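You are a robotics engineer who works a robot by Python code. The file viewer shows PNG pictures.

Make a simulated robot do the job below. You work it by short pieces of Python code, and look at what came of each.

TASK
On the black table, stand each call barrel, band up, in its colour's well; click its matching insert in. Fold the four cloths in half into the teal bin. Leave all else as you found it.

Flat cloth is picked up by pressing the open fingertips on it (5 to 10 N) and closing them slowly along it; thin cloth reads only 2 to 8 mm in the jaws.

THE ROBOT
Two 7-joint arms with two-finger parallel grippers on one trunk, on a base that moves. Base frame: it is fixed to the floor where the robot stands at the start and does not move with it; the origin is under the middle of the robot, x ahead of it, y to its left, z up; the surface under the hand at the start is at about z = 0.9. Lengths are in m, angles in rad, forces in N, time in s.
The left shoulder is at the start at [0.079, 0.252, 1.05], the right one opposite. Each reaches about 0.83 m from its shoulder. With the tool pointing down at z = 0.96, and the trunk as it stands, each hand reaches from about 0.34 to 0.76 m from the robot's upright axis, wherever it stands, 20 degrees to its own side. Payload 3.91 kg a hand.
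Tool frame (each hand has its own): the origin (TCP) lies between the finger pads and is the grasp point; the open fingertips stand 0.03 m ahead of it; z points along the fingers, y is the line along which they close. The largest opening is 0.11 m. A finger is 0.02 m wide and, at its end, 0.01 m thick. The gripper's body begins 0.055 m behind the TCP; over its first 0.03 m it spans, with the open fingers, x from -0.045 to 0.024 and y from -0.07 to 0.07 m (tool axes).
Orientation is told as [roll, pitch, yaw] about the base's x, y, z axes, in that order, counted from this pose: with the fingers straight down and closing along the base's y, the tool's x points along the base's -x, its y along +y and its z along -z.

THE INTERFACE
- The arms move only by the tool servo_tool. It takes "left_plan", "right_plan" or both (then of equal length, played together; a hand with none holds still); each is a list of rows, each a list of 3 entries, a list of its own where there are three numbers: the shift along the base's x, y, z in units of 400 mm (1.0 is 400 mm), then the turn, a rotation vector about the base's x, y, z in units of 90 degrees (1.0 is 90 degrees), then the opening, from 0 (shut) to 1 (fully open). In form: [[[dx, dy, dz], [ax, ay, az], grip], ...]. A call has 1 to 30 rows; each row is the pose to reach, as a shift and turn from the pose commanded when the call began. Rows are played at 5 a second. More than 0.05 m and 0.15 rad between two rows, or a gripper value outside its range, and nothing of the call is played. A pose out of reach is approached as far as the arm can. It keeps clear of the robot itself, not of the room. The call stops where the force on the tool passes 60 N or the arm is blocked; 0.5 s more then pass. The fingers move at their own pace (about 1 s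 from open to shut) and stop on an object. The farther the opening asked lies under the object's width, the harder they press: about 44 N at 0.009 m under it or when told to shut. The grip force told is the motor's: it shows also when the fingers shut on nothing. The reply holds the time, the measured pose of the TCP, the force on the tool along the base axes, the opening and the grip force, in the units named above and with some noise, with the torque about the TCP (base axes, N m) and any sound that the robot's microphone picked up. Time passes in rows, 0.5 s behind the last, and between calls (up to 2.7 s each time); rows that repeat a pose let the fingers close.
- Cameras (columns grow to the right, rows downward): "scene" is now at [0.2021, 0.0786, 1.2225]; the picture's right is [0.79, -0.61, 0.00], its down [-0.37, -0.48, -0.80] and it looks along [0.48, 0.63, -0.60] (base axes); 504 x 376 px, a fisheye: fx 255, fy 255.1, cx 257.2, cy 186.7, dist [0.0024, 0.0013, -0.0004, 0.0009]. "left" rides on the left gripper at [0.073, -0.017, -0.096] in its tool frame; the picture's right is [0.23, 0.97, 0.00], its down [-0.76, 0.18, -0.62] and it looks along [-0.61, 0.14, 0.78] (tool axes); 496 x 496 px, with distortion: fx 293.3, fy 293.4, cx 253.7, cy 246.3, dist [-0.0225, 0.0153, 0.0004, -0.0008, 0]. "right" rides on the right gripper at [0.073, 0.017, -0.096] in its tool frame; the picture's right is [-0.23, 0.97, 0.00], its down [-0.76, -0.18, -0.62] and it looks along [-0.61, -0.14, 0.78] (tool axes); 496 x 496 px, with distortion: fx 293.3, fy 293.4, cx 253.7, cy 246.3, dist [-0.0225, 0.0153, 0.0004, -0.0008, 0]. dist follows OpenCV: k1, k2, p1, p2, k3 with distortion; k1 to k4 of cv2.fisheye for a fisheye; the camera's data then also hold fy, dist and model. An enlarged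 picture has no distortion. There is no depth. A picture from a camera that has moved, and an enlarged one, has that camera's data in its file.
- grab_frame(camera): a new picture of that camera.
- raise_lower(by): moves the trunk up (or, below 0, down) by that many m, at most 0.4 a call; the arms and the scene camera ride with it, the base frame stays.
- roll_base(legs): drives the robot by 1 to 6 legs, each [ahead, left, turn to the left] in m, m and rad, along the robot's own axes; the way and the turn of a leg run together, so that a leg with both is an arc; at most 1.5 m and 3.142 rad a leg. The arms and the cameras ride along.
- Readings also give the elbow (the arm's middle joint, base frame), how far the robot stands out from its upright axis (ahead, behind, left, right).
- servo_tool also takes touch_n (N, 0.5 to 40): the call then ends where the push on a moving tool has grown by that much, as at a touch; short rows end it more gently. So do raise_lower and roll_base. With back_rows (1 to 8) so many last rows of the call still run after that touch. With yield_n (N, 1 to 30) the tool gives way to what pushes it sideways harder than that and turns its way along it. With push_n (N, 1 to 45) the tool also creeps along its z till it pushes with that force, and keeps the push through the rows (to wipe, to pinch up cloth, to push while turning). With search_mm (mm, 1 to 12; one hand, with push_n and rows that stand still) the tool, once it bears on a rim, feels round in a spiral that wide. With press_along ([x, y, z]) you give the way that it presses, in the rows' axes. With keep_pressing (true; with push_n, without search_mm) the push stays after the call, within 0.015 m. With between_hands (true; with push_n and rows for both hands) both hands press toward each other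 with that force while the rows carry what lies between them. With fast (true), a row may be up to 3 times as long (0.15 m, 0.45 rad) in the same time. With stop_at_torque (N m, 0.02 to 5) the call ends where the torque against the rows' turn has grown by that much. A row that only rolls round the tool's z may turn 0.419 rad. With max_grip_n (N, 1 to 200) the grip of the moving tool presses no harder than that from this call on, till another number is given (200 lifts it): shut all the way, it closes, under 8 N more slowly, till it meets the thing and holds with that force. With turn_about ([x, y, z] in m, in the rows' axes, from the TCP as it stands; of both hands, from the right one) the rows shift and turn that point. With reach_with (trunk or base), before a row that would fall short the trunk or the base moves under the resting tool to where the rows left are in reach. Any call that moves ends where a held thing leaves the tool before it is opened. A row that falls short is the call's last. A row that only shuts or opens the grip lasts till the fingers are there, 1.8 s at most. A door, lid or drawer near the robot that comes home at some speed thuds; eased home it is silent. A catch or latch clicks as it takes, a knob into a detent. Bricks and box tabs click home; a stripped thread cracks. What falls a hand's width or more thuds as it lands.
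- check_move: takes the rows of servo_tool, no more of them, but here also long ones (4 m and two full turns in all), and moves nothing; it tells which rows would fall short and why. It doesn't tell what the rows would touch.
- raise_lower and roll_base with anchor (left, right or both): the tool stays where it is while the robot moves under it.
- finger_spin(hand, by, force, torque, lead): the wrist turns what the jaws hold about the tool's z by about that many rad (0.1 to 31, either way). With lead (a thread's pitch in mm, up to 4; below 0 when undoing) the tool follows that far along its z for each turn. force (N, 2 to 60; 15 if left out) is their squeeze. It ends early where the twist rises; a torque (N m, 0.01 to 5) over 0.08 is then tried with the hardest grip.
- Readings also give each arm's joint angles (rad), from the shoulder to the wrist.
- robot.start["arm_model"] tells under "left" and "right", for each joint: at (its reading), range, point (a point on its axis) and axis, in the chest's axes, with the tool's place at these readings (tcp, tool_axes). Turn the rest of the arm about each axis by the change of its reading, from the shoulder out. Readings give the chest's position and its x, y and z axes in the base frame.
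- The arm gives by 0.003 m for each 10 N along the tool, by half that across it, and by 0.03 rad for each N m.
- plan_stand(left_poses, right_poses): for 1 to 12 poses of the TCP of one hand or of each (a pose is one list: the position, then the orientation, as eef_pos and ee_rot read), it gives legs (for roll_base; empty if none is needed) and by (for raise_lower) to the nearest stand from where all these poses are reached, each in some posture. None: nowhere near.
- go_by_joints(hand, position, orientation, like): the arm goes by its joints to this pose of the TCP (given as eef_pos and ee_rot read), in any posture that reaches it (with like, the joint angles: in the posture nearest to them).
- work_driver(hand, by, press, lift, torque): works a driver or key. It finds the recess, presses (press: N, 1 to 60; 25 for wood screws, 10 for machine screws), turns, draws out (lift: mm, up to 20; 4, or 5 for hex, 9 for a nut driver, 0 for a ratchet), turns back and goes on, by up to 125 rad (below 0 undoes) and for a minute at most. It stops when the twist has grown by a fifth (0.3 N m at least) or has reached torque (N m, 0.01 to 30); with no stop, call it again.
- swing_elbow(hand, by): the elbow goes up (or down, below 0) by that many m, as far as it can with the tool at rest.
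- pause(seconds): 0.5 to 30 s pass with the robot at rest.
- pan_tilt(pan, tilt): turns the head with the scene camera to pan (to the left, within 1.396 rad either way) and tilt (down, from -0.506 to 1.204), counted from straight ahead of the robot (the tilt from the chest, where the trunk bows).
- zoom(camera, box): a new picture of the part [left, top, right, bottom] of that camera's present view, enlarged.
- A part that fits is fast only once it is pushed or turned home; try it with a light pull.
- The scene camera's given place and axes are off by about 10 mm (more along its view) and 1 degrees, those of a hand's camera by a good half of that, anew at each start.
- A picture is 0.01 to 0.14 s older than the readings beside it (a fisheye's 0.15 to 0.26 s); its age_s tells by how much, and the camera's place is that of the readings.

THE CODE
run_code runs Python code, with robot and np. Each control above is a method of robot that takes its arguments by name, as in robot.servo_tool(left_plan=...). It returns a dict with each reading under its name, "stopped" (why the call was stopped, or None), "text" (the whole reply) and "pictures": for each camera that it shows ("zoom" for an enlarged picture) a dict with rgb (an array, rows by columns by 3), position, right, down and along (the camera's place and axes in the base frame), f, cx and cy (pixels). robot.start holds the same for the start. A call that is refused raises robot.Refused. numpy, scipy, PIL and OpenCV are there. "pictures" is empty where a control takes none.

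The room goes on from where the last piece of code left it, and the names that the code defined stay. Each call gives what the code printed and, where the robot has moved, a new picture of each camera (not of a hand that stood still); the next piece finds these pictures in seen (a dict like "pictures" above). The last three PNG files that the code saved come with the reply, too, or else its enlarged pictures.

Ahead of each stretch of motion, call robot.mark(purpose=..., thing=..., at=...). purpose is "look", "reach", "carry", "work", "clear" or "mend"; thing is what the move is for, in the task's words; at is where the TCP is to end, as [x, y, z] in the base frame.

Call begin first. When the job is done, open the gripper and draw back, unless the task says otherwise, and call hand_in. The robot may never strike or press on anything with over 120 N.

Request:
begin()

```text
The code runs in /workdir/runs/start0.
time_s: 0.0
left_eef_pos: [0.2951, 0.4024, 1.0734]
left_ee_rot: [0.007, -0.002, 0.0]
left_force: [0.0, 0.0, 0.0]
left_wrist_torque: [0.0, 0.0, 0.0]
left_gripper_width: 0.1099
left_grip_force: 0.0
left_joint angles: [1.082, 2.053, 0.012, 2.224, 2.244, -1.719, 0.581]
left_elbow: [0.0299, 0.5471, 1.1999]
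right_eef_pos: [0.4627, 0.0825, 1.0254]
right_ee_rot: [0.004, -0.007, -0.002]
right_force: [0.0, 0.0, 0.0]
right_wrist_torque: [0.0, 0.0, 0.0]
right_gripper_width: 0.1099
right_grip_force: 0.0
right_joint angles: [2.482, -0.024, -1.48, 1.368, -1.262, 1.71, -1.709]
right_elbow: [0.391, -0.214, 1.1621]
trunk travel left (down, up): [-0.312, 0.202]
robot x, y, heading: [0.0019, -0.0008, 0.002]
stands out: [0.51, 0.31, 0.63, 0.31]
chest position: [0.0622, -0.0, 1.061]
chest axes: [[0.839, 0.0, -0.5441], [0.0, 1.0, 0.0], [0.5441, 0.0, 0.839]]
head pan, tilt: [0.918, 0.648]
at 0 s; pictures: scene, right, left
```

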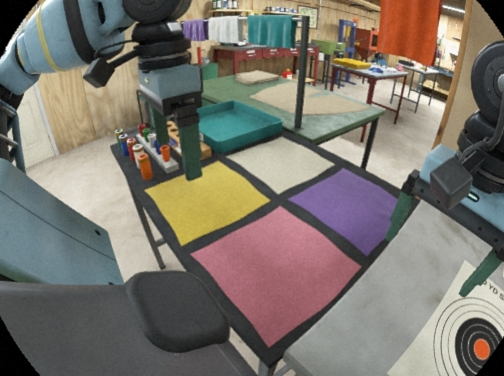

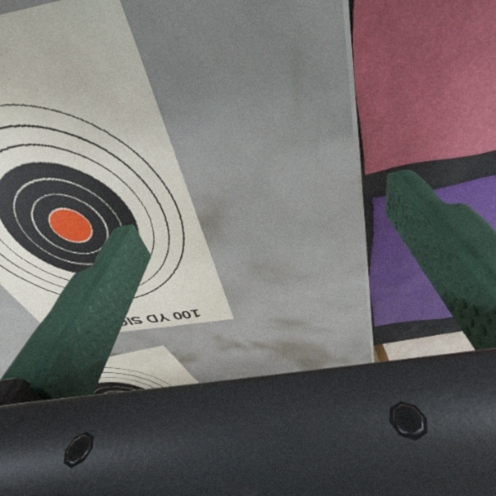

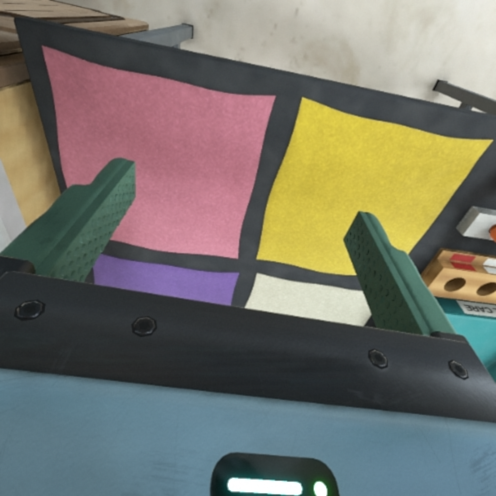

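```python
import json
from PIL import Image
print(robot.start.keys())
for k,v in robot.start['pictures'].items():
    print(k,{a:b for a,b in v.items() if a!='rgb'})
print(robot.start['arm_model'])
print(robot.start.get('text'))
z=robot.zoom(camera='scene',box=[100,90,240,200])
print({a:b for a,b in z['pictures']['zoom'].items() if a!='rgb'}, z['pictures']['zoom']['rgb'].shape)
z2=robot.zoom(camera='scene',box=[170,70,340,200])
```

```text
dict_keys(['stopped', 'text', 'time_s', 'left_eef_pos', 'left_ee_rot', 'left_force', 'left_wrist_torque', 'left_gripper_width', 'left_grip_force', 'left_joint angles', 'left_elbow', 'right_eef_pos', 'right_ee_rot', 'right_force', 'right_wrist_torque', 'right_gripper_width', 'right_grip_force', 'right_joint angles', 'right_elbow', 'trunk travel left (down, up)', 'robot x, y, heading', 'stands out', 'chest position', 'chest axes', 'head pan, tilt', 'pictures', 'arm_model'])
scene {'position': array([0.2021, 0.0786, 1.2225]), 'right': array([ 0.7945, -0.6073,  0.    ]), 'down': array([-0.3664, -0.4794, -0.7974]), 'along': array([ 0.4843,  0.6335, -0.6034]), 'f': 255.0, 'cx': 257.2, 'cy': 186.7, 'fy': 255.1, 'dist': array([ 0.0024,  0.0013, -0.0004,  0.0009]), 'model': 'fisheye', 'age_s': 0.164}
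right {'position': array([0.3896, 0.0991, 1.1212]), 'right': array([0.2295, 0.9733, 0.0044]), 'down': array([ 0.7558, -0.1811,  0.6293]), 'along': array([ 0.6133, -0.1412, -0.7772]), 'f': 293.3, 'cx': 253.7, 'cy': 246.3, 'fy': 293.4, 'dist': array([-0.0225,  0.0153,  0.0004, -0.0008,  0.    ]), 'model': 'radial', 'age_s': 0.027}
left {'position': array([0.2223, 0.3843, 1.1686]), 'right': array([-0.2279,  0.9737,  0.0054]), 'down': array([0.759 , 0.1741, 0.6275]), 'along': array([ 0.61  ,  0.1471, -0.7787]), 'f': 293.3, 'cx': 253.7, 'cy': 246.3, 'fy': 293.4, 'dist': array([-0.0225,  0.0153,  0.0004, -0.0008,  0.    ]), 'model': 'radial', 'age_s': 0.031}
{'left': {'at': [1.08193, 2.05321, 0.01152, 2.2239, 2.24414, -1.7195, 0.58032], 'range': [[-1.15192, 2.96706], [-0.40143, 2.56563], [-2.56563, 2.56563], [0.03491, 2.51327], [-2.86234, 2.86234], [-2.00713, 2.00713], [-3.00197, 3.00197]], 'point': [[0.02, 0.182, 0.0], [0.02, 0.252, 0.0], [-0.0209, 0.3404, 0.0218], [-0.1025, 0.5467, 0.0991], [-0.0434, 0.5143, 0.1768], [0.085, 0.401, 0.2964], [0.115, 0.4014, 0.2503]], 'axis': [[0.0, -1.0, 0.0], [0.4697, 0.0, 0.8828], [0.4096, -0.8859, -0.2179], [0.7875, 0.4639, -0.4059], [-0.6147, 0.5426, -0.5725], [-0.4556, -0.8367, -0.3038], [-0.5456, -0.0071, 0.838]], 'slides': [False, False, False, False, False, False, False], 'tcp': [0.1887, 0.4023, 0.1372], 'tool_axes': [[-0.838, -0.0009, -0.5457], [-0.0046, 1.0, 0.0055], [0.5456, 0.0071, -0.838]]}, 'right': {'at': [2.48203, -0.02478, -1.47917, 1.36851, -1.261, 1.71025, -1.70833], 'range': [[-1.15192, 2.96706], [-0.40143, 2.56563], [-2.56563, 2.56563], [0.03491, 2.51327], [-2.86234, 2.86234], [-2.00713, 2.00713], [-3.00197, 3.00197]], 'point': [[0.02, -0.182, 0.0], [0.02, -0.252, 0.0], [0.0812, -0.2495, 0.0789], [0.2212, -0.2139, 0.264],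 [0.2434, -0.1228, 0.3061], [0.2512, 0.082, 0.3468], [0.2814, 0.0822, 0.3008]], 'axis': [[0.0, -1.0, 0.0], [0.7903, 0.0, -0.6127], [0.6125, 0.0248, 0.7901], [-0.7856, -0.0915, 0.612], [0.0373, 0.9802, 0.1945], [-0.8277, 0.1394, -0.5436], [0.5493, 0.0031, -0.8356]], 'slides': [False, False, False, False, False, False, False], 'tcp': [0.3556, 0.0826, 0.188], 'tool_axes': [[-0.8356, 0.0024, -0.5493], [0.0003, 1.0, 0.0039], [0.5493, 0.0031, -0.8356]]}}
time_s: 0.0
left_eef_pos: [0.2951, 0.4024, 1.0734]
left_ee_rot: [0.007, -0.002, 0.0]
left_force: [0.0, 0.0, 0.0]
left_wrist_torque: [0.0, 0.0, 0.0]
left_gripper_width: 0.1099
left_grip_force: 0.0
left_joint angles: [1.082, 2.053, 0.012, 2.224, 2.244, -1.719, 0.581]
left_elbow: [0.0299, 0.5471, 1.1999]
right_eef_pos: [0.4627, 0.0825, 1.0254]
right_ee_rot: [0.004, -0.007, -0.002]
right_force: [0.0, 0.0, 0.0]
right_wrist_torque: [0.0, 0.0, 0.0]
right_gripper_width: 0.1099
right_grip_force: 0.0
right_joint angles: [2.482, -0.024, -1.48, 1.368, -1.262, 1.71, -1.709]
right_elbow: [0.391, -0.214, 1.1621]
trunk travel left (down, up): [-0.312, 0.202]
robot x, y, heading: [0.0019, -0.0008, 0.002]
stands out: [0.51, 0.31, 0.63, 0.31]
chest position: [0.0622, -0.0, 1.061]
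chest axes: [[0.839, 0.0, -0.5441], [0.0, 1.0, 0.0], [0.5441, 0.0, 0.839]]
head pan, tilt: [0.918, 0.648]
{'position': array([0.2021, 0.0786, 1.2225]), 'right': array([ 0.7945, -0.6073,  0.    ]), 'down': array([-0.3664, -0.4794, -0.7974]), 'along': array([ 0.4843,  0.6335, -0.6034]), 'f': 737.6, 'cx': 553.8, 'cy': 400.1, 'age_s': 0.164} (504, 504, 3)
at 0 s; pictures: 002_zoom.png, 003_zoom.png
```

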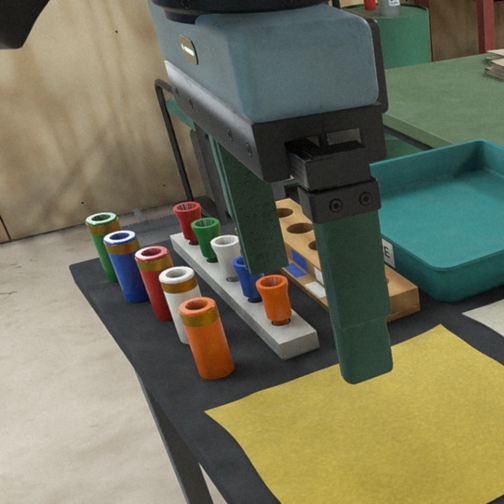

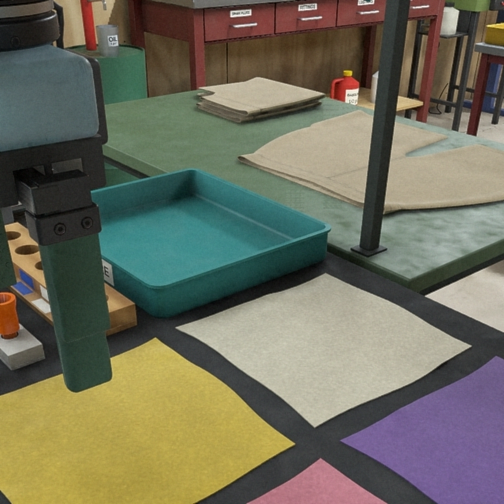

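```python
import cv2, os
from scipy.spatial.transform import Rotation as Rot
np.set_printoptions(precision=4,suppress=True)
def camR(c): return np.array([c['right'],c['down'],c['along']]).T
def K(c): return np.array([[c['f'],0,c['cx']],[0,c.get('fy',c['f']),c['cy']],[0,0,1.]])
def ray(c,u,v):
    p=np.array([[[u,v]]],float)
    m=c.get('model')
    if m=='fisheye':
        xd=(u-c['cx'])/c['f']; yd=(v-c['cy'])/c['fy']; td=np.hypot(xd,yd); t=td; k=c['dist']
        for _ in range(20):
            t=td/(1+k[0]*t**2+k[1]*t**4+k[2]*t**6+k[3]*t**8)
        d=np.array([np.sin(t)*xd/max(td,1e-9),np.sin(t)*yd/max(td,1e-9),np.cos(t)])
    elif m=='radial':
        q=cv2.undistortPoints(p,K(c),np.array(c['dist'],float))[0,0]; d=np.array([q[0],q[1],1])
    else:
        d=np.array([(u-c['cx'])/c['f'],(v-c['cy'])/c.get('fy',c['f']),1])
    d=camR(c)@d
    return np.array(c['position'],float), d/np.linalg.norm(d)
def proj(c,P):
    P=np.atleast_2d(np.array(P,float)); Q=(P-c['position'])@camR(c)
    m=c.get('model')
    if m=='fisheye':
        r=np.hypot(Q[:,0],Q[:,1]); t=np.arctan2(r,Q[:,2]); k=c['dist']
        td=t*(1+k[0]*t**2+k[1]*t**4+k[2]*t**6+k[3]*t**8)
        return np.c_[c['cx']+c['f']*td*Q[:,0]/r, c['cy']+c['fy']*td*Q[:,1]/r]
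    elif m=='radial':
        return cv2.projectPoints(Q,np.zeros(3),np.zeros(3),K(c),np.array(c['dist'],float))[0][:,0]
    return np.c_[c['cx']+c['f']*Q[:,0]/Q[:,2], c['cy']+c.get('fy',c['f'])*Q[:,1]/Q[:,2]]
def onz(c,u,v,z):
    o,d=ray(c,u,v); return o+d*(z-o[2])/d[2]
def tri(*obs):
    A=np.zeros((3,3));b=np.zeros(3);rs=[]
    for c,u,v in obs:
        o,d=ray(c,u,v);M=np.eye(3)-np.outer(d,d);A+=M;b+=M@o;rs.append((o,M))
    p=np.linalg.solve(A,b)
    return p,[round(float(np.linalg.norm(M@(p-o))),4) for o,M in rs]
S=robot.start['pictures']
sc,lc,rc=S['scene'],S['left'],S['right']
print('pink corners')
print(tri((sc,191,254),(lc,275,96)))
print(tri((sc,269,347),(lc,42,46)))
print(tri((sc,280,206),(lc,238,258)))
print('yellow')
print(tri((sc,181,245),(lc,302,97)))
print(tri((sc,144,192),(lc,493,140)))
print(tri((sc,271,200),(lc,257,260)))
print(tri((sc,362,265),(rc,365,175)))
print(tri((sc,368,256),(rc,373,198)))
def save(img,name,scale=1):
    im=Image.fromarray(np.asarray(img).astype(np.uint8))
    if scale!=1: im=im.resize((int(im.width*scale),int(im.height*scale)),Image.LANCZOS)
    im.save(name)
save(sc['rgb'],'sc0.png',2.5)
save(lc['rgb'],'lc0.png',2)
```

```text
pink corners
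(array([0.2908, 0.4286, 0.7899]), [0.001, 0.001])
(array([0.2998, 0.1716, 0.788 ]), [0.0019, 0.0019])
(array([0.5506, 0.4356, 0.7867]), [0.0016, 0.0016])
yellow
(array([0.2827, 0.4585, 0.7969]), [0.0017, 0.0017])
(array([0.2748, 0.7251, 0.7823]), [0.0029, 0.0029])
(array([0.5477, 0.4686, 0.7867]), [0.0017, 0.0017])
(array([0.5779, 0.191 , 0.7739]), [0.0106, 0.0106])
(array([0.6041, 0.1958, 0.7848]), [0.0132, 0.0132])
at 0 s; pictures: sc0.png, lc0.png
```

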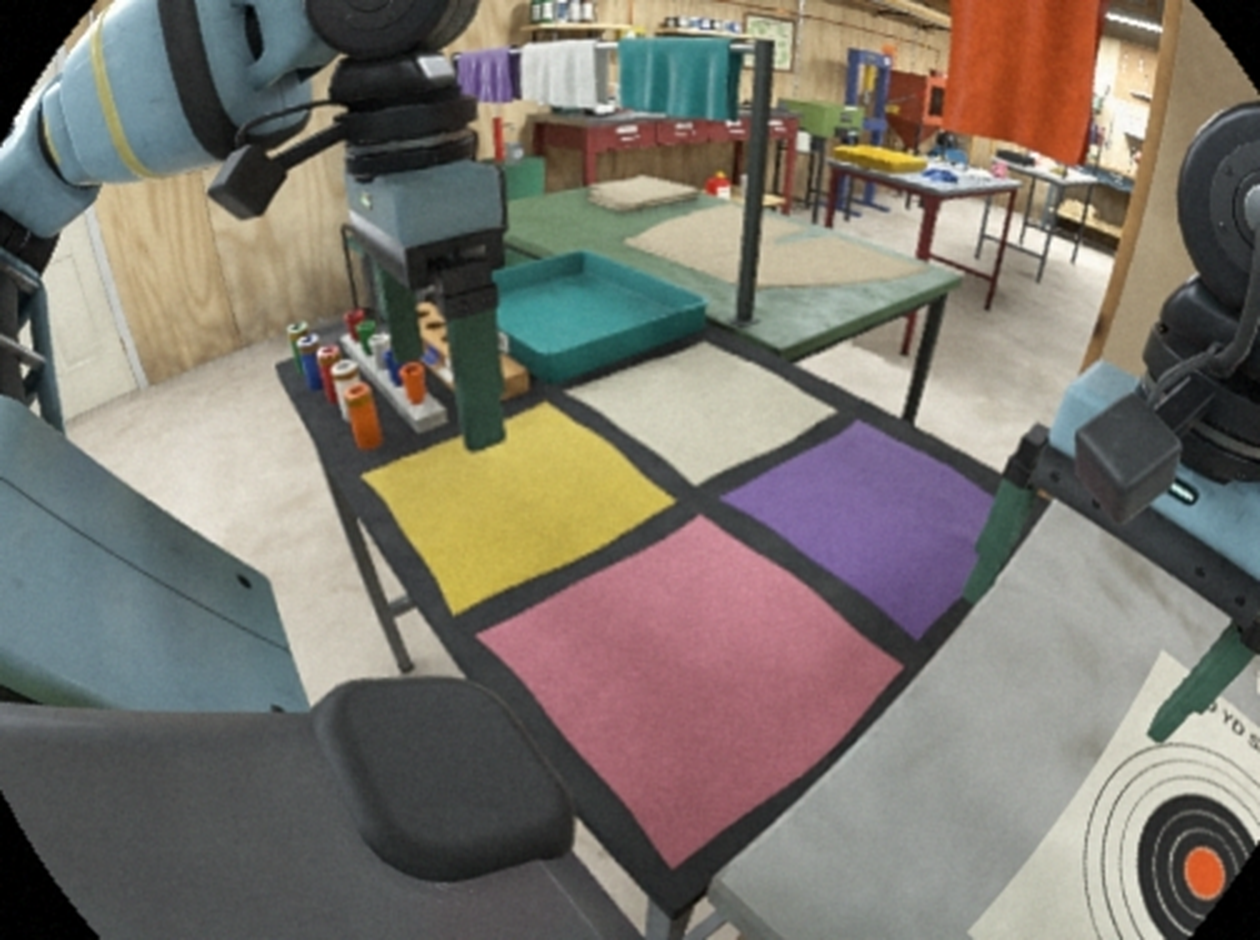

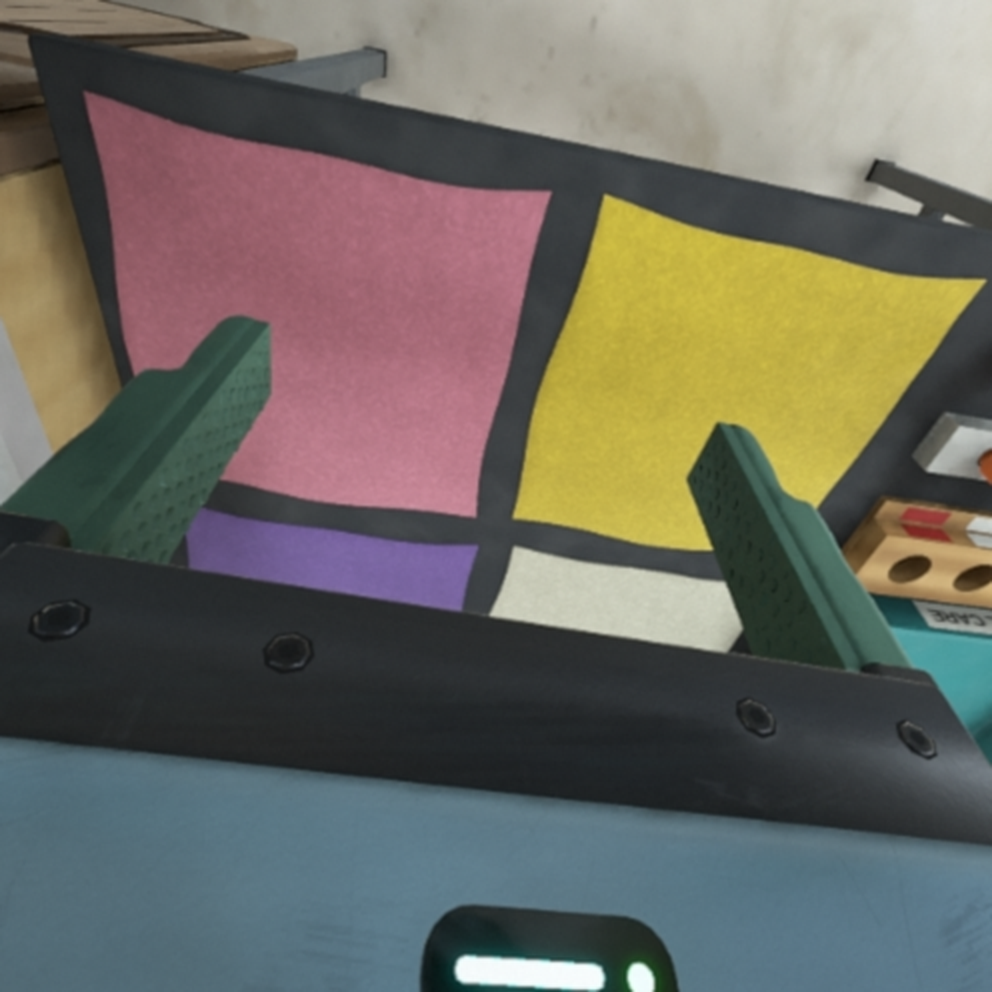

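```python
def ortho(c,z,x0,x1,y0,y1,res=0.001,grid=0.1):
    xs=np.arange(x1,x0,-res); ys=np.arange(y1,y0,-res)
    X,Y=np.meshgrid(xs,ys,indexing='ij')
    P=np.c_[X.ravel(),Y.ravel(),np.full(X.size,z)]
    Q=(P-c['position'])@camR(c)
    if c.get('model')=='radial':
        x=Q[:,0]/Q[:,2];y=Q[:,1]/Q[:,2];r2=x*x+y*y;k1,k2,p1,p2,k3=c['dist']
        f=1+k1*r2+k2*r2**2+k3*r2**3
        uv=np.c_[c['cx']+c['f']*(x*f+2*p1*x*y+p2*(r2+2*x*x)),c['cy']+c['fy']*(y*f+p1*(r2+2*y*y)+2*p2*x*y)]
    else: uv=proj(c,P)
    uv[Q[:,2]<=0.01]=-1
    im=cv2.remap(np.ascontiguousarray(c['rgb']).astype(np.uint8),uv[:,0].reshape(X.shape).astype(np.float32),uv[:,1].reshape(X.shape).astype(np.float32),cv2.INTER_CUBIC)
    if grid:
        ov=im.copy()
        for x in np.arange(np.ceil(x0/grid)*grid,x1,grid):
            r=int(round((x1-x)/res)); cv2.line(ov,(0,r),(im.shape[1],r),(255,255,255),1); cv2.putText(im,'%.2f'%x,(2,r-2),0,0.4,(0,255,0),1)
        for y in np.arange(np.ceil(y0/grid)*grid,y1,grid):
            q=int(round((y1-y)/res)); cv2.line(ov,(q,0),(q,im.shape[0]),(255,255,255),1); cv2.putText(im,'%.2f'%y,(q+2,12),0,0.4,(0,255,0),1)
        im=cv2.addWeighted(im,0.7,ov,0.3,0)
    return im
save(ortho(sc,0.788,0.1,1.1,0.0,1.25),'o.png')
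z=robot.zoom(camera='scene',box=[105,115,189,199]); zA=z['pictures']['zoom']; save(zA['rgb'],'zA.png',2)
z=robot.zoom(camera='left',box=[396,190,496,330]); zB=z['pictures']['zoom']; save(zB['rgb'],'zB.png',1.5)
```

```text
at 0 s; pictures: o.png, zA.png, zB.png
```

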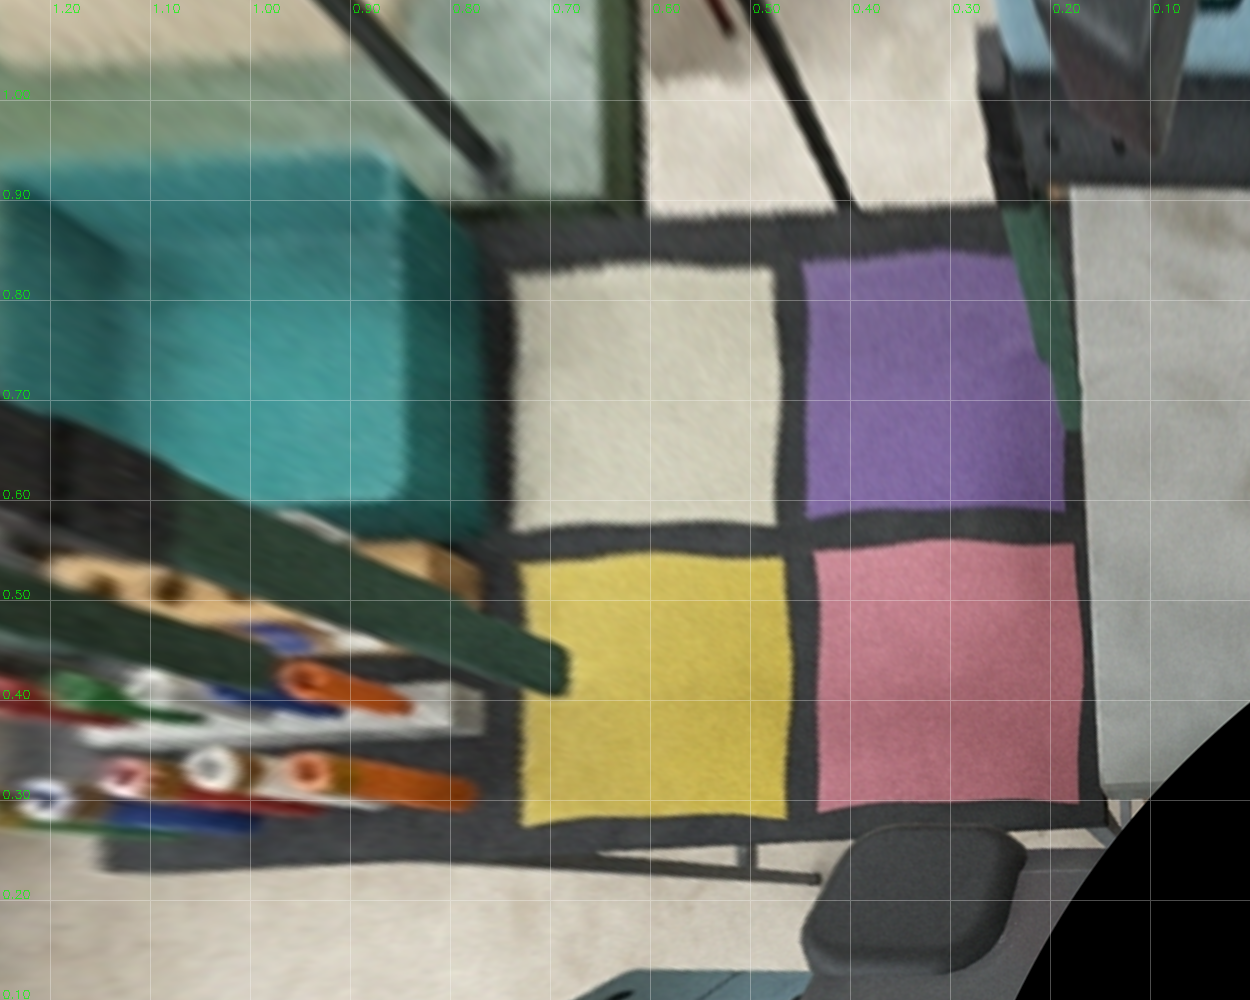

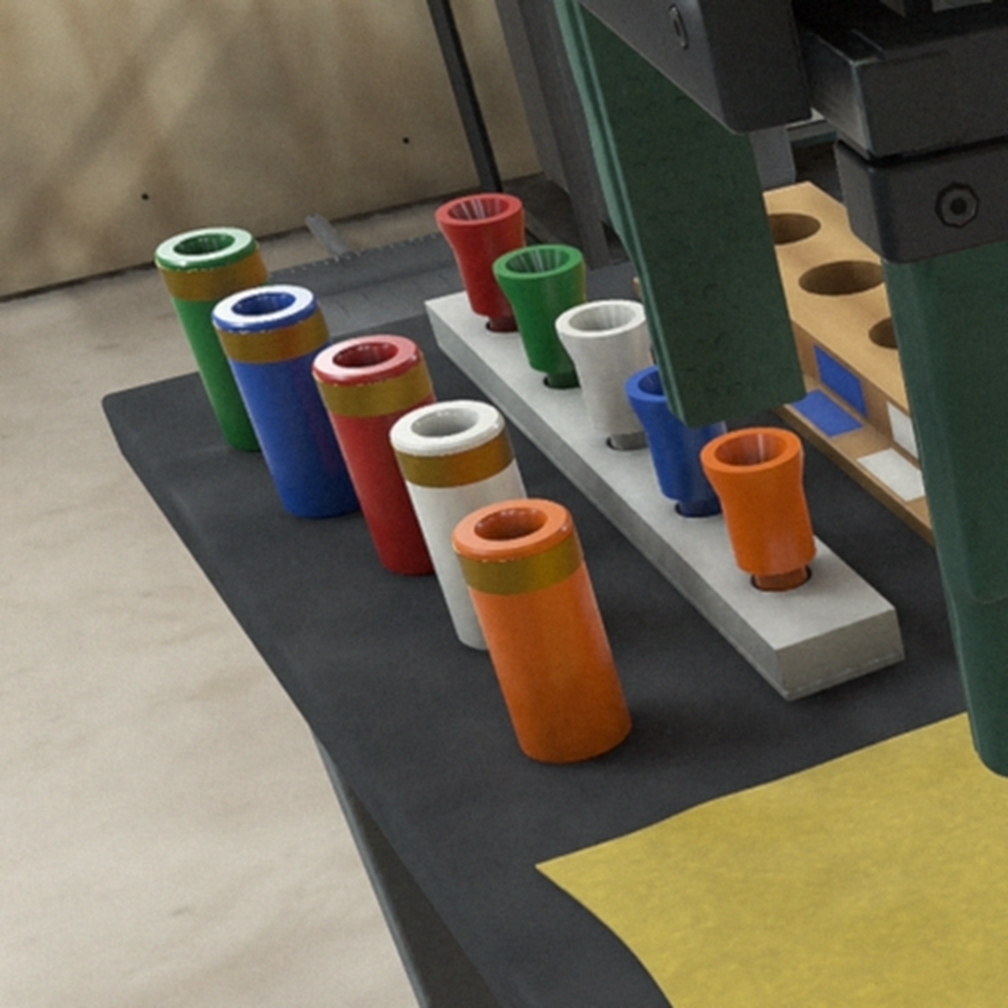

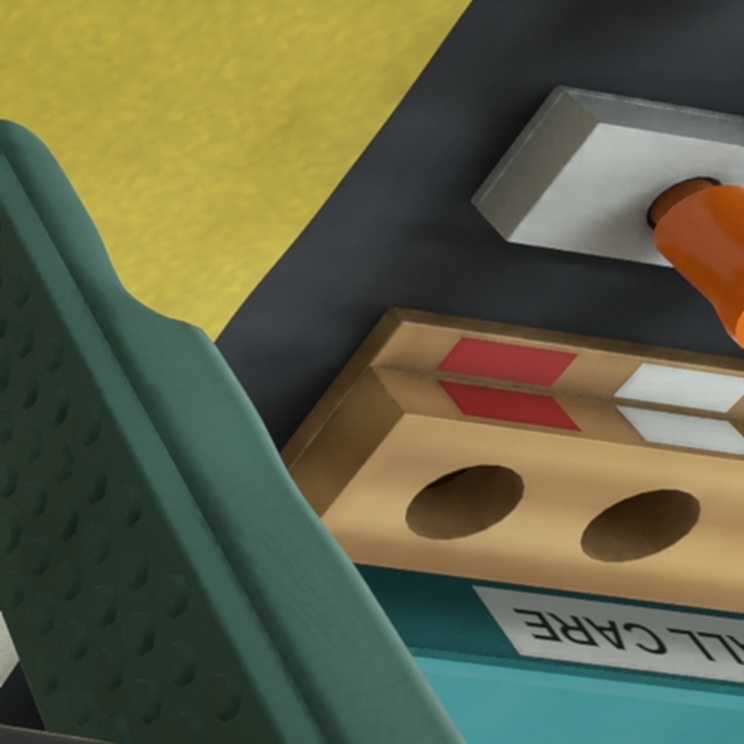

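```python
print('leg',onz(sc,162,267,0),onz(lc,436,85,0), tri((sc,162,267),(lc,436,85)))
print('leg2',onz(lc,191,30,0))
for nm,(u,v) in dict(orange=(575,735),white=(510,625),red=(420,555),blue=(322,500),green=(260,435)).items():
    print(nm,onz(zA,u/2,v/2,0.788))
print('table corner',onz(zA,52,199,0.788))
for (u,v) in [(465,502),(640,526)]:
    print([onz(zB,u/1.5,v/1.5,h) for h in (0.82,0.83)])
import inspect
print([m for m in dir(robot) if not m.startswith('_')])
r=robot.plan_stand(left_poses=[[0.30,0.8,0.85,0,0,0],[0.29,1.05,0.85,0,0,0],[0.5,0.82,0.95,0,0,0],[0.5,1.08,0.95,0,0,0]])
print(r['text'])
```

```text
leg [0.253  1.0774 0.    ] [0.2694 1.0728 0.    ] (array([0.2603, 1.0597, 0.0219]), [0.0082, 0.0082])
leg2 [0.311  0.2045 0.    ]
orange [0.3052 0.7854 0.788 ]
white [0.3085 0.8662 0.788 ]
red [0.2969 0.9343 0.788 ]
blue [0.2789 0.9985 0.788 ]
green [0.2726 1.0683 0.788 ]
table corner [0.2302 1.1404 0.788 ]
[array([0.5001, 0.8089, 0.82  ]), array([0.4921, 0.7967, 0.83  ])]
[array([0.4971, 0.8732, 0.82  ]), array([0.4892, 0.8591, 0.83  ])]
['Refused', 'start']
legs: [[0.15, 0.525, 0.0]]
by: 0.2
at 0 s; pictures: scene
```

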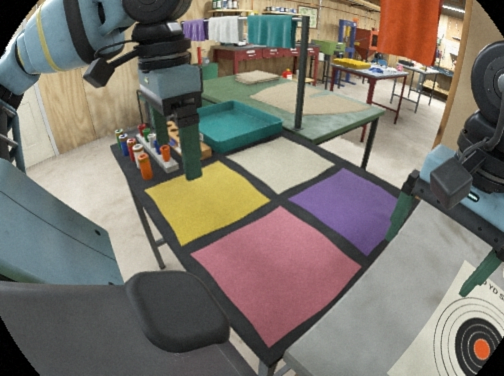

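```python
print(onz(sc,60,154,0), onz(sc,100,143,0))
robot.mark(purpose='look',thing='floor along the black table',at=[0.295,0.402,1.073])
r=robot.pan_tilt(pan=1.39,tilt=0.85)
print(r['text'])
sc1=robot.grab_frame(camera='scene')['pictures']['scene']
save(sc1['rgb'],'sc1.png',2.5)
save(ortho(sc1,0.0,-1.0,1.0,-0.2,2.2,res=0.0025,grid=0.2),'o.png')
```

```text
[-0.4047  3.4506  0.    ] [0.1701 3.2772 0.    ]
time_s: 1.3
left_eef_pos: [0.2951, 0.4024, 1.0734]
left_ee_rot: [0.007, -0.002, 0.0]
left_force: [0.0, 0.0, 0.0]
left_wrist_torque: [0.0, 0.0, 0.01]
left_gripper_width: 0.1099
left_grip_force: 0.2
left_joint angles: [1.082, 2.053, 0.012, 2.224, 2.244, -1.719, 0.579]
left_elbow: [0.0299, 0.5471, 1.1999]
right_eef_pos: [0.4627, 0.0824, 1.0254]
right_ee_rot: [0.004, -0.007, -0.002]
right_force: [0.0, 0.1, 0.0]
right_wrist_torque: [-0.01, 0.01, 0.0]
right_gripper_width: 0.1099
right_grip_force: 0.0
right_joint angles: [2.482, -0.024, -1.478, 1.368, -1.262, 1.71, -1.709]
right_elbow: [0.391, -0.214, 1.1621]
trunk travel left (down, up): [-0.312, 0.202]
robot x, y, heading: [0.0019, -0.0008, 0.002]
stands out: [0.51, 0.31, 0.63, 0.31]
chest position: [0.0622, -0.0, 1.061]
chest axes: [[0.839, 0.0, -0.5441], [0.0, 1.0, 0.0], [0.5441, 0.0, 0.839]]
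head pan, tilt: [1.388, 0.852]
at 1 s; pictures: scene, sc1.png, o.png
```

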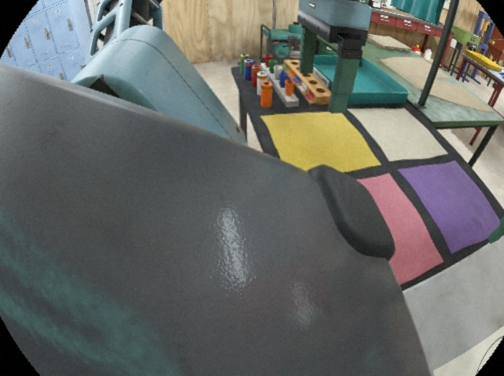

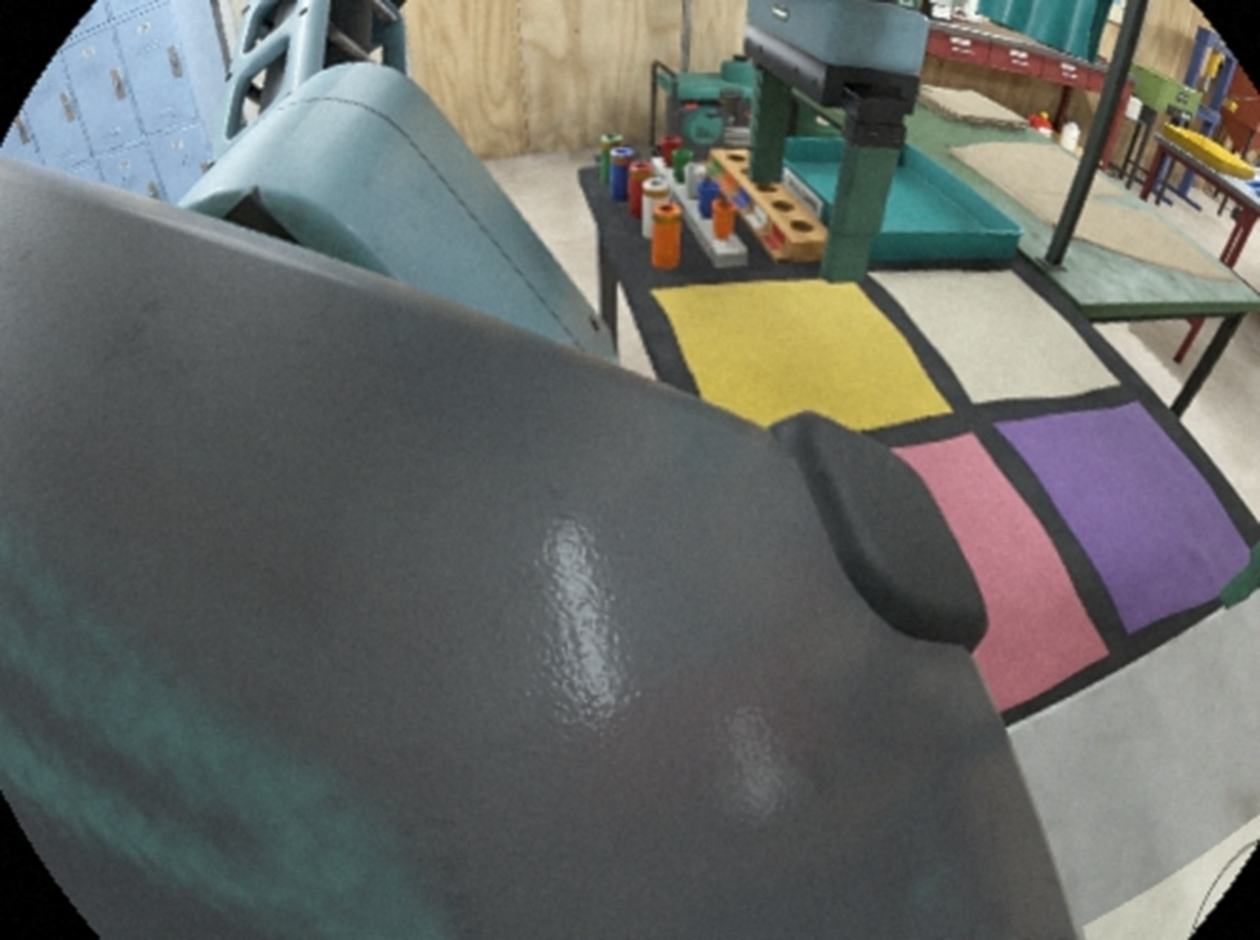

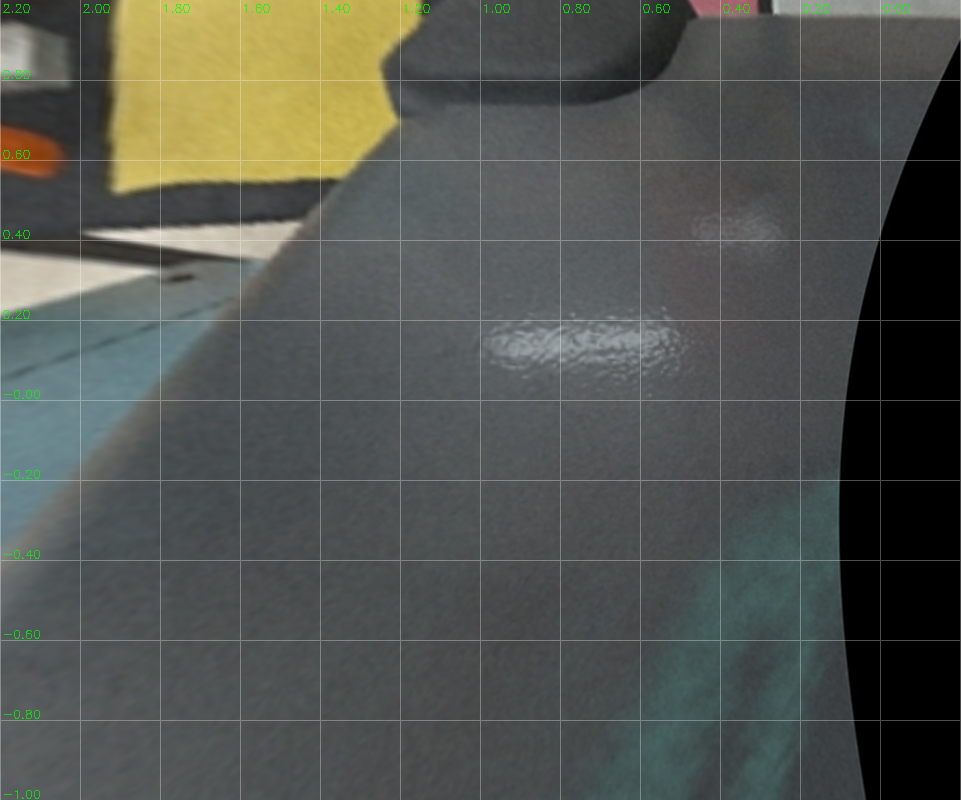

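```python
a=ortho(sc,0.0,-0.6,0.8,-0.2,2.6,res=0.0025,grid=0.2); b=ortho(lc,0.0,-0.6,0.8,-0.2,2.6,res=0.0025,grid=0.2)
save(np.vstack([a,b]),'o.png')
z=robot.zoom(camera='scene',box=[255,40,345,130]); zC=z['pictures']['zoom']; save(zC['rgb'],'zC.png',2)
z=robot.zoom(camera='scene',box=[300,30,430,160]); zD=z['pictures']['zoom']; save(zD['rgb'],'zD.png',2)
```

```text
at 1 s; pictures: o.png, zC.png, zD.png
```

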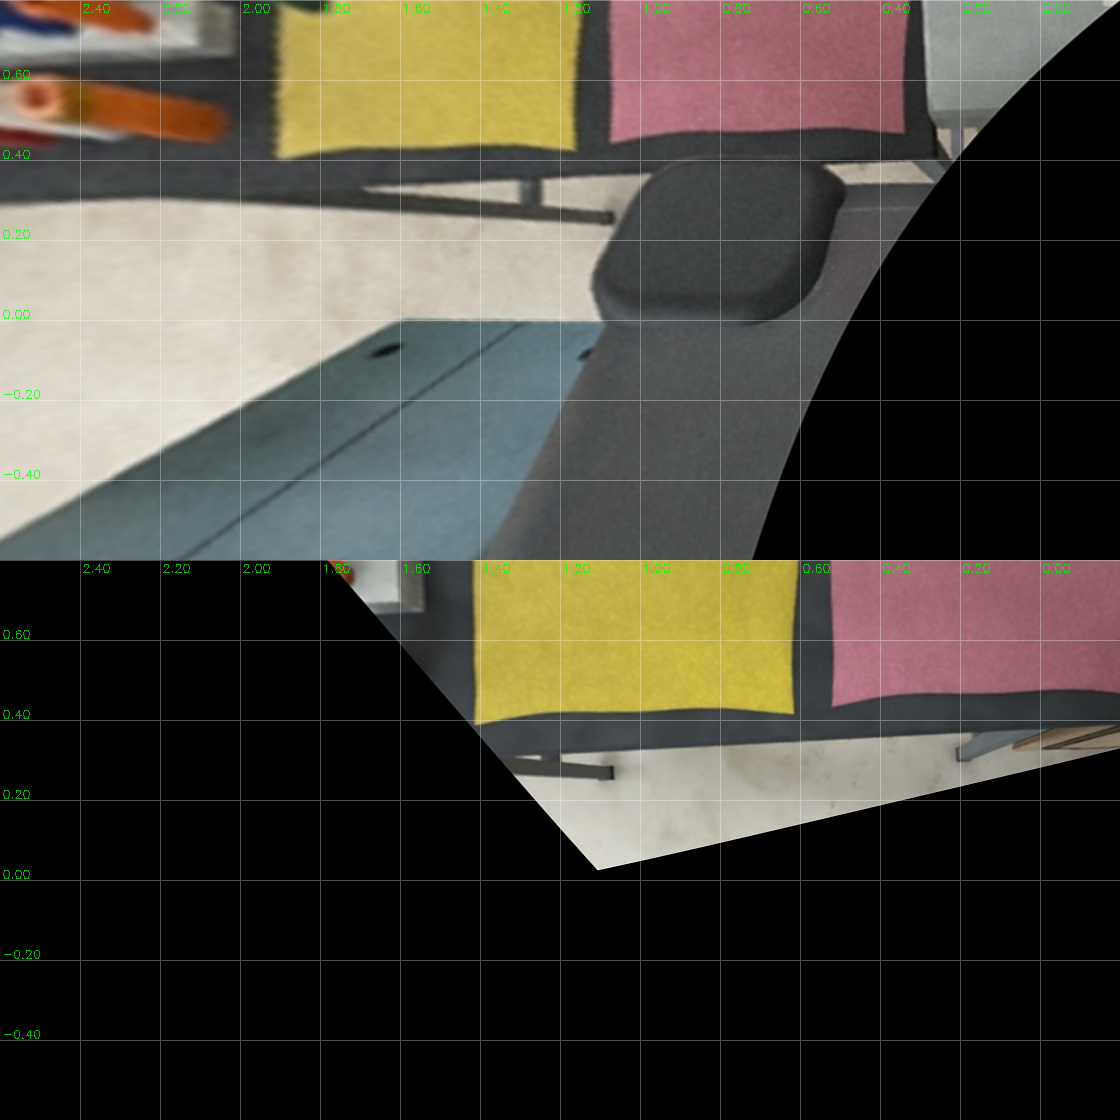

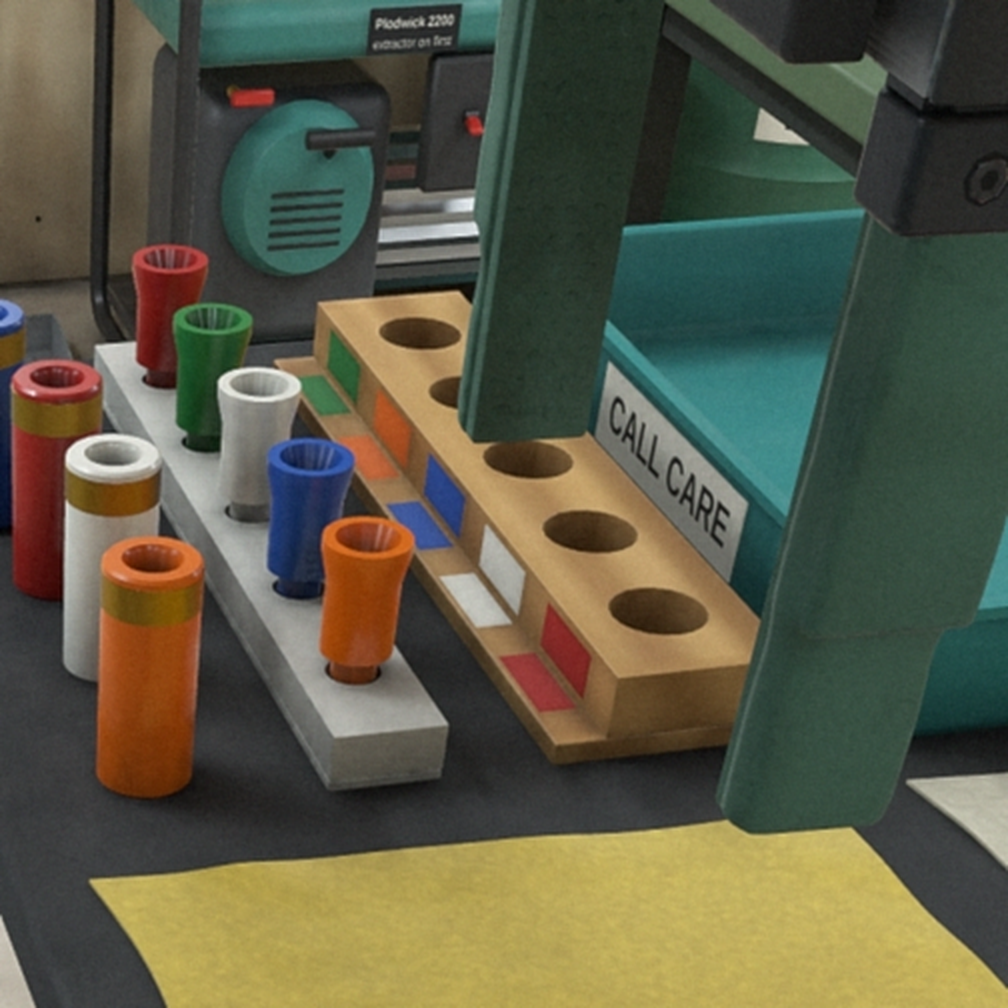

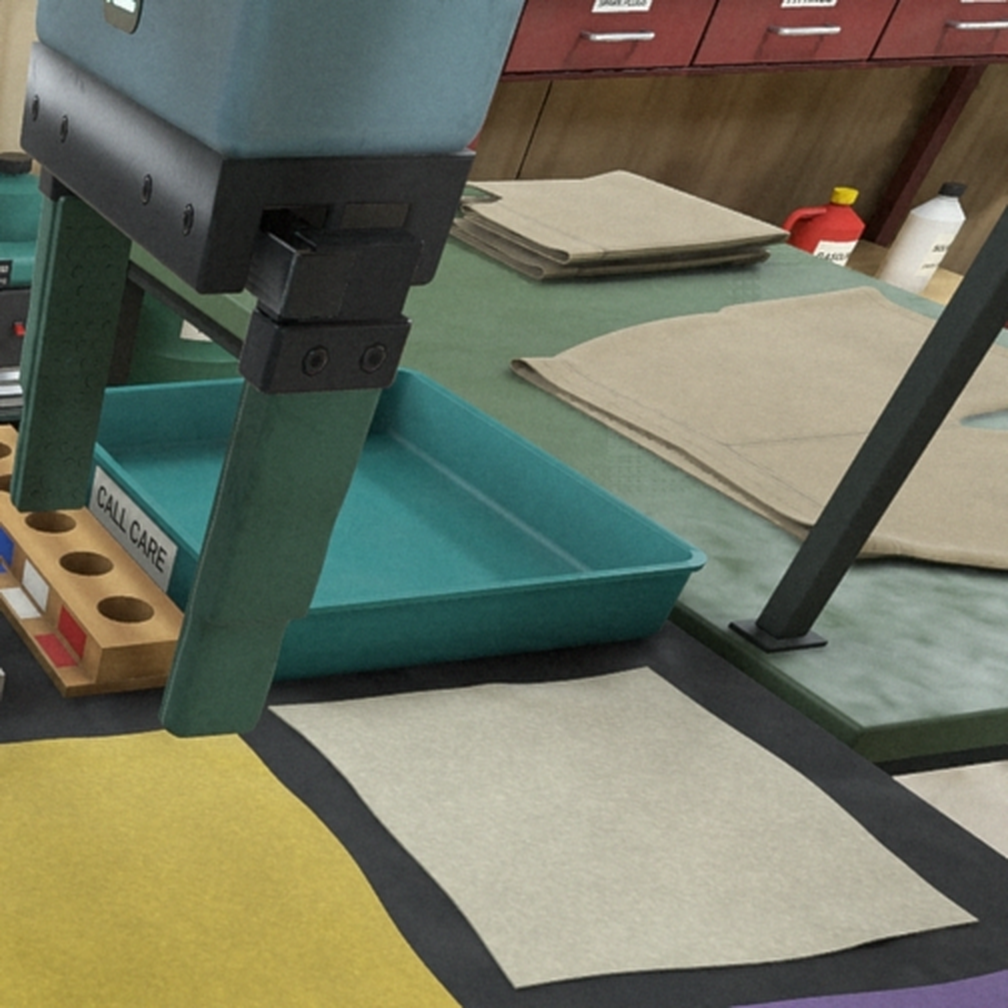

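```python
R0=np.diag([-1.,1,-1])
def rpy2R(r): return Rot.from_euler('xyz',r).as_matrix()@R0
def R2rpy(R): return Rot.from_matrix(R@R0.T).as_euler('xyz')
ST={}
def upd(r):
    for k,v in r.items():
        if k not in('pictures','text'): ST[k]=v
    return r
upd(r)
def pos(h): return np.array(ST[h+'_eef_pos'],float)
def rot(h): return rpy2R(ST[h+'_ee_rot'])
def row(h,p,R,g,p0=None,Rr=None):
    p0=pos(h) if p0 is None else p0; Rr=rot(h) if Rr is None else Rr
    return [list(map(float,(np.array(p)-p0)/0.4)),list(map(float,Rot.from_matrix(R@Rr.T).as_rotvec()/(np.pi/2))),float(np.clip(g,0,1))]
def yawR(y): return rpy2R([0,0,y])
off=np.array([-0.09,0.68,0])
pts=[[0.305,0.785,0.96],[0.305,0.785,0.85],[0.305,0.785,0.96],[0.495,1.0,0.96],[0.495,1.0,0.86],[0.495,1.07,0.96],[0.273,1.068,0.96],[0.273,1.068,0.85],[0.39,1.07,0.86],[0.495,0.81,0.98],[0.495,0.81,0.86]]
c=robot.check_move(left_plan=[row('left',np.array(p)-off,yawR(0),0.5) for p in pts])
print(c['text']); print(c.keys())
```

```text
left hand would fall short: row 1, 2, 3, 4, 5, 6, 10, 11 (row 1: the arm would meet the other arm; short by 0.058 m and 0.0 rad; another posture of the arm reaches the last pose; with reach_with the robot looks for a place from which the rows are in reach)
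dict_keys(['stopped', 'text', 'left hand would fall short', 'pictures'])
at 1 s; pictures: scene
```

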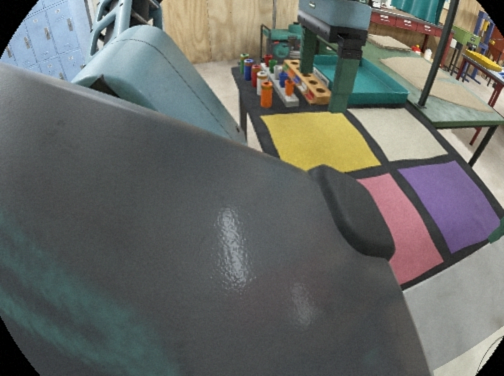

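```python
rp=[row('right',[0.42,-0.2,1.03],yawR(0),1)]*len(pts)
c=robot.check_move(left_plan=[row('left',np.array(p)-off,yawR(0),0.5) for p in pts],right_plan=rp)
print(c['text'])
AM=robot.start['arm_model']
def fk(h,q,chest=None,axes=None,full=False):
    m=AM[h]; chest=np.array(ST['chest position'] if chest is None else chest); A=np.array(ST['chest axes'] if axes is None else axes).T
    R=np.eye(3);t=np.zeros(3);P=[];Ax=[]
    for i in range(7):
        p=R@np.array(m['point'][i])+t; a=R@np.array(m['axis'][i]); a/=np.linalg.norm(a)
        P.append(chest+A@p);Ax.append(A@a)
        Q=Rot.from_rotvec(a*(q[i]-m['at'][i])).as_matrix()
        R=Q@R; t=Q@(t-p)+p
    p=chest+A@(R@np.array(m['tcp'])+t); T=A@R@np.array(m['tool_axes']).T
    return (p,T,np.array(P),np.array(Ax)) if full else (p,T)
print(fk('left',ST['left_joint angles']))
from scipy.optimize import least_squares
def ik(h,p,R,q0,chest=None,axes=None,w=0.01):
    rg=np.array(AM[h]['range']); q0=np.clip(q0,rg[:,0]+1e-3,rg[:,1]-1e-3)
    def f(q):
        a,b=fk(h,q,chest,axes); return np.r_[(a-p)*10,Rot.from_matrix(b@R.T).as_rotvec()*2,w*(q-q0)]
    s=least_squares(f,q0,bounds=(rg[:,0],rg[:,1]))
    a,b=fk(h,s.x,chest,axes)
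    return s.x,np.linalg.norm(a-p),np.linalg.norm(Rot.from_matrix(b@R.T).as_rotvec())
q=np.array(ST['left_joint angles'])
for p in pts:
    q,e,ea=ik('left',np.array(p)-off,yawR(0),q); print(p,q.round(2),round(e,4),round(ea,3),fk('left',q,full=True)[2][3].round(2))
```

```text
left hand would fall short: row 10, 11 (row 10: joint 2 at its end (1 is at the shoulder); short by 0.055 m and 0.0 rad; another posture of the arm reaches the last pose; with reach_with the robot looks for a place from which the rows are in reach)
(array([0.2953, 0.4022, 1.0735]), array([[-1.    ,  0.0008,  0.0027],
       [ 0.0008,  1.    ,  0.0069],
       [-0.0028,  0.0069, -0.9999]]))
[0.305, 0.785, 0.96] [-0.53  2.57  1.4   2.13  1.95 -1.44  1.5 ] 0.0001 0.0 [0.34 0.41 1.18]
[0.305, 0.785, 0.85] [-0.84  2.57  1.37  2.18  1.61 -1.4   1.59] 0.0 0.0 [0.37 0.41 1.09]
[0.305, 0.785, 0.96] [-0.66  2.55  1.54  2.13  1.89 -1.55  1.54] 0.0 0.0 [0.36 0.41 1.15]
[0.495, 1.0, 0.96] [-0.72  2.32  1.44  1.44  1.75 -1.67  0.62] 0.0 0.0 [0.32 0.47 1.11]
[0.495, 1.0, 0.86] [-0.87  2.3   1.38  1.49  1.66 -1.48  0.64] 0.0 0.0 [0.32 0.48 1.07]
[0.495, 1.07, 0.96] [-0.71  2.23  1.43  1.37  1.72 -1.69  0.45] 0.0 0.0 [0.3  0.5  1.11]
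[0.273, 1.068, 0.96] [-0.61  1.66  1.52  2.25  1.81 -1.81  0.8 ] 0.0 0.0 [0.13 0.58 1.07]
[0.273, 1.068, 0.85] [-0.8   1.62  1.34  2.31  1.55 -1.53  0.78] 0.0 0.0 [0.12 0.58 1.05]
[0.39, 1.07, 0.86] [-0.82  1.92  1.36  1.89  1.61 -1.51  0.66] 0.0 0.0 [0.22 0.55 1.07]
[0.495, 0.81, 0.98] [-0.76  2.57  1.57  1.56  1.76 -1.58  1.  ] 0.0257 0.122 [0.37 0.41 1.12]
[0.495, 0.81, 0.86] [-1.    2.57  1.57  1.6   1.56 -1.47  1.02] 0.0211 0.1 [0.37 0.41 1.05]
at 1 s; pictures: scene
```

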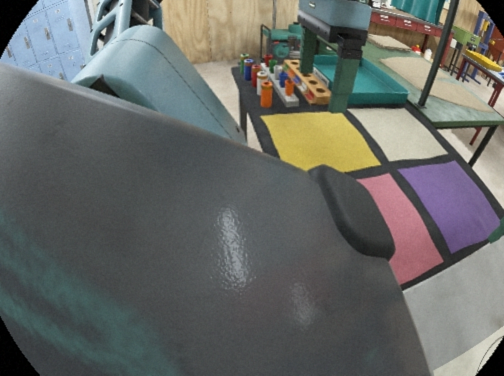

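```python
rng=np.random.default_rng(0)
def margin(h,q):
    rg=np.array(AM[h]['range']); return np.minimum(q-rg[:,0],rg[:,1]-q)
def ikbest(h,p,R,q0,chest=None,axes=None):
    rg=np.array(AM[h]['range']); mid=rg.mean(1); half=(rg[:,1]-rg[:,0])/2
    q0=np.clip(q0,rg[:,0]+1e-3,rg[:,1]-1e-3)
    def f(q):
        a,b=fk(h,q,chest,axes); return np.r_[(a-p)*100,Rot.from_matrix(b@R.T).as_rotvec()*20,0.3*((q-mid)/half)**3]
    s=least_squares(f,q0,bounds=(rg[:,0],rg[:,1]))
    a,b=fk(h,s.x,chest,axes)
    return s.x,np.linalg.norm(a-p),np.linalg.norm(Rot.from_matrix(b@R.T).as_rotvec())
rg=np.array(AM['left']['range'])
sols=[]
for i in range(14):
    q,e,ea=ikbest('left',np.array([0.48,0.25,0.95]),yawR(0),rng.uniform(rg[:,0],rg[:,1]))
    if e<0.002: print(q.round(2),margin('left',q).min().round(2),fk('left',q,full=True)[2][3].round(2))
```

```text
[-0.36  2.3   1.04  1.94 -1.2   1.41 -2.18] 0.27 [0.28 0.48 1.18]
[ 2.37  0.92 -1.57  1.94 -1.38  1.68 -2.1 ] 0.32 [0.3 0.5 1.1]
[ 2.37  0.92 -1.57  1.94 -1.38  1.68 -2.1 ] 0.32 [0.3 0.5 1.1]
[ 2.36  0.92 -1.56  1.94  1.76 -1.69  1.04] 0.32 [0.3 0.5 1.1]
[-0.37  2.29  1.06  1.94  1.93 -1.41  0.96] 0.27 [0.28 0.48 1.18]
[ 2.37  0.92 -1.57  1.94 -1.38  1.68 -2.1 ] 0.32 [0.3 0.5 1.1]
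[ 2.36  0.92 -1.56  1.94  1.76 -1.69  1.04] 0.32 [0.3 0.5 1.1]
at 1 s; pictures: none, as the robot has not moved
```

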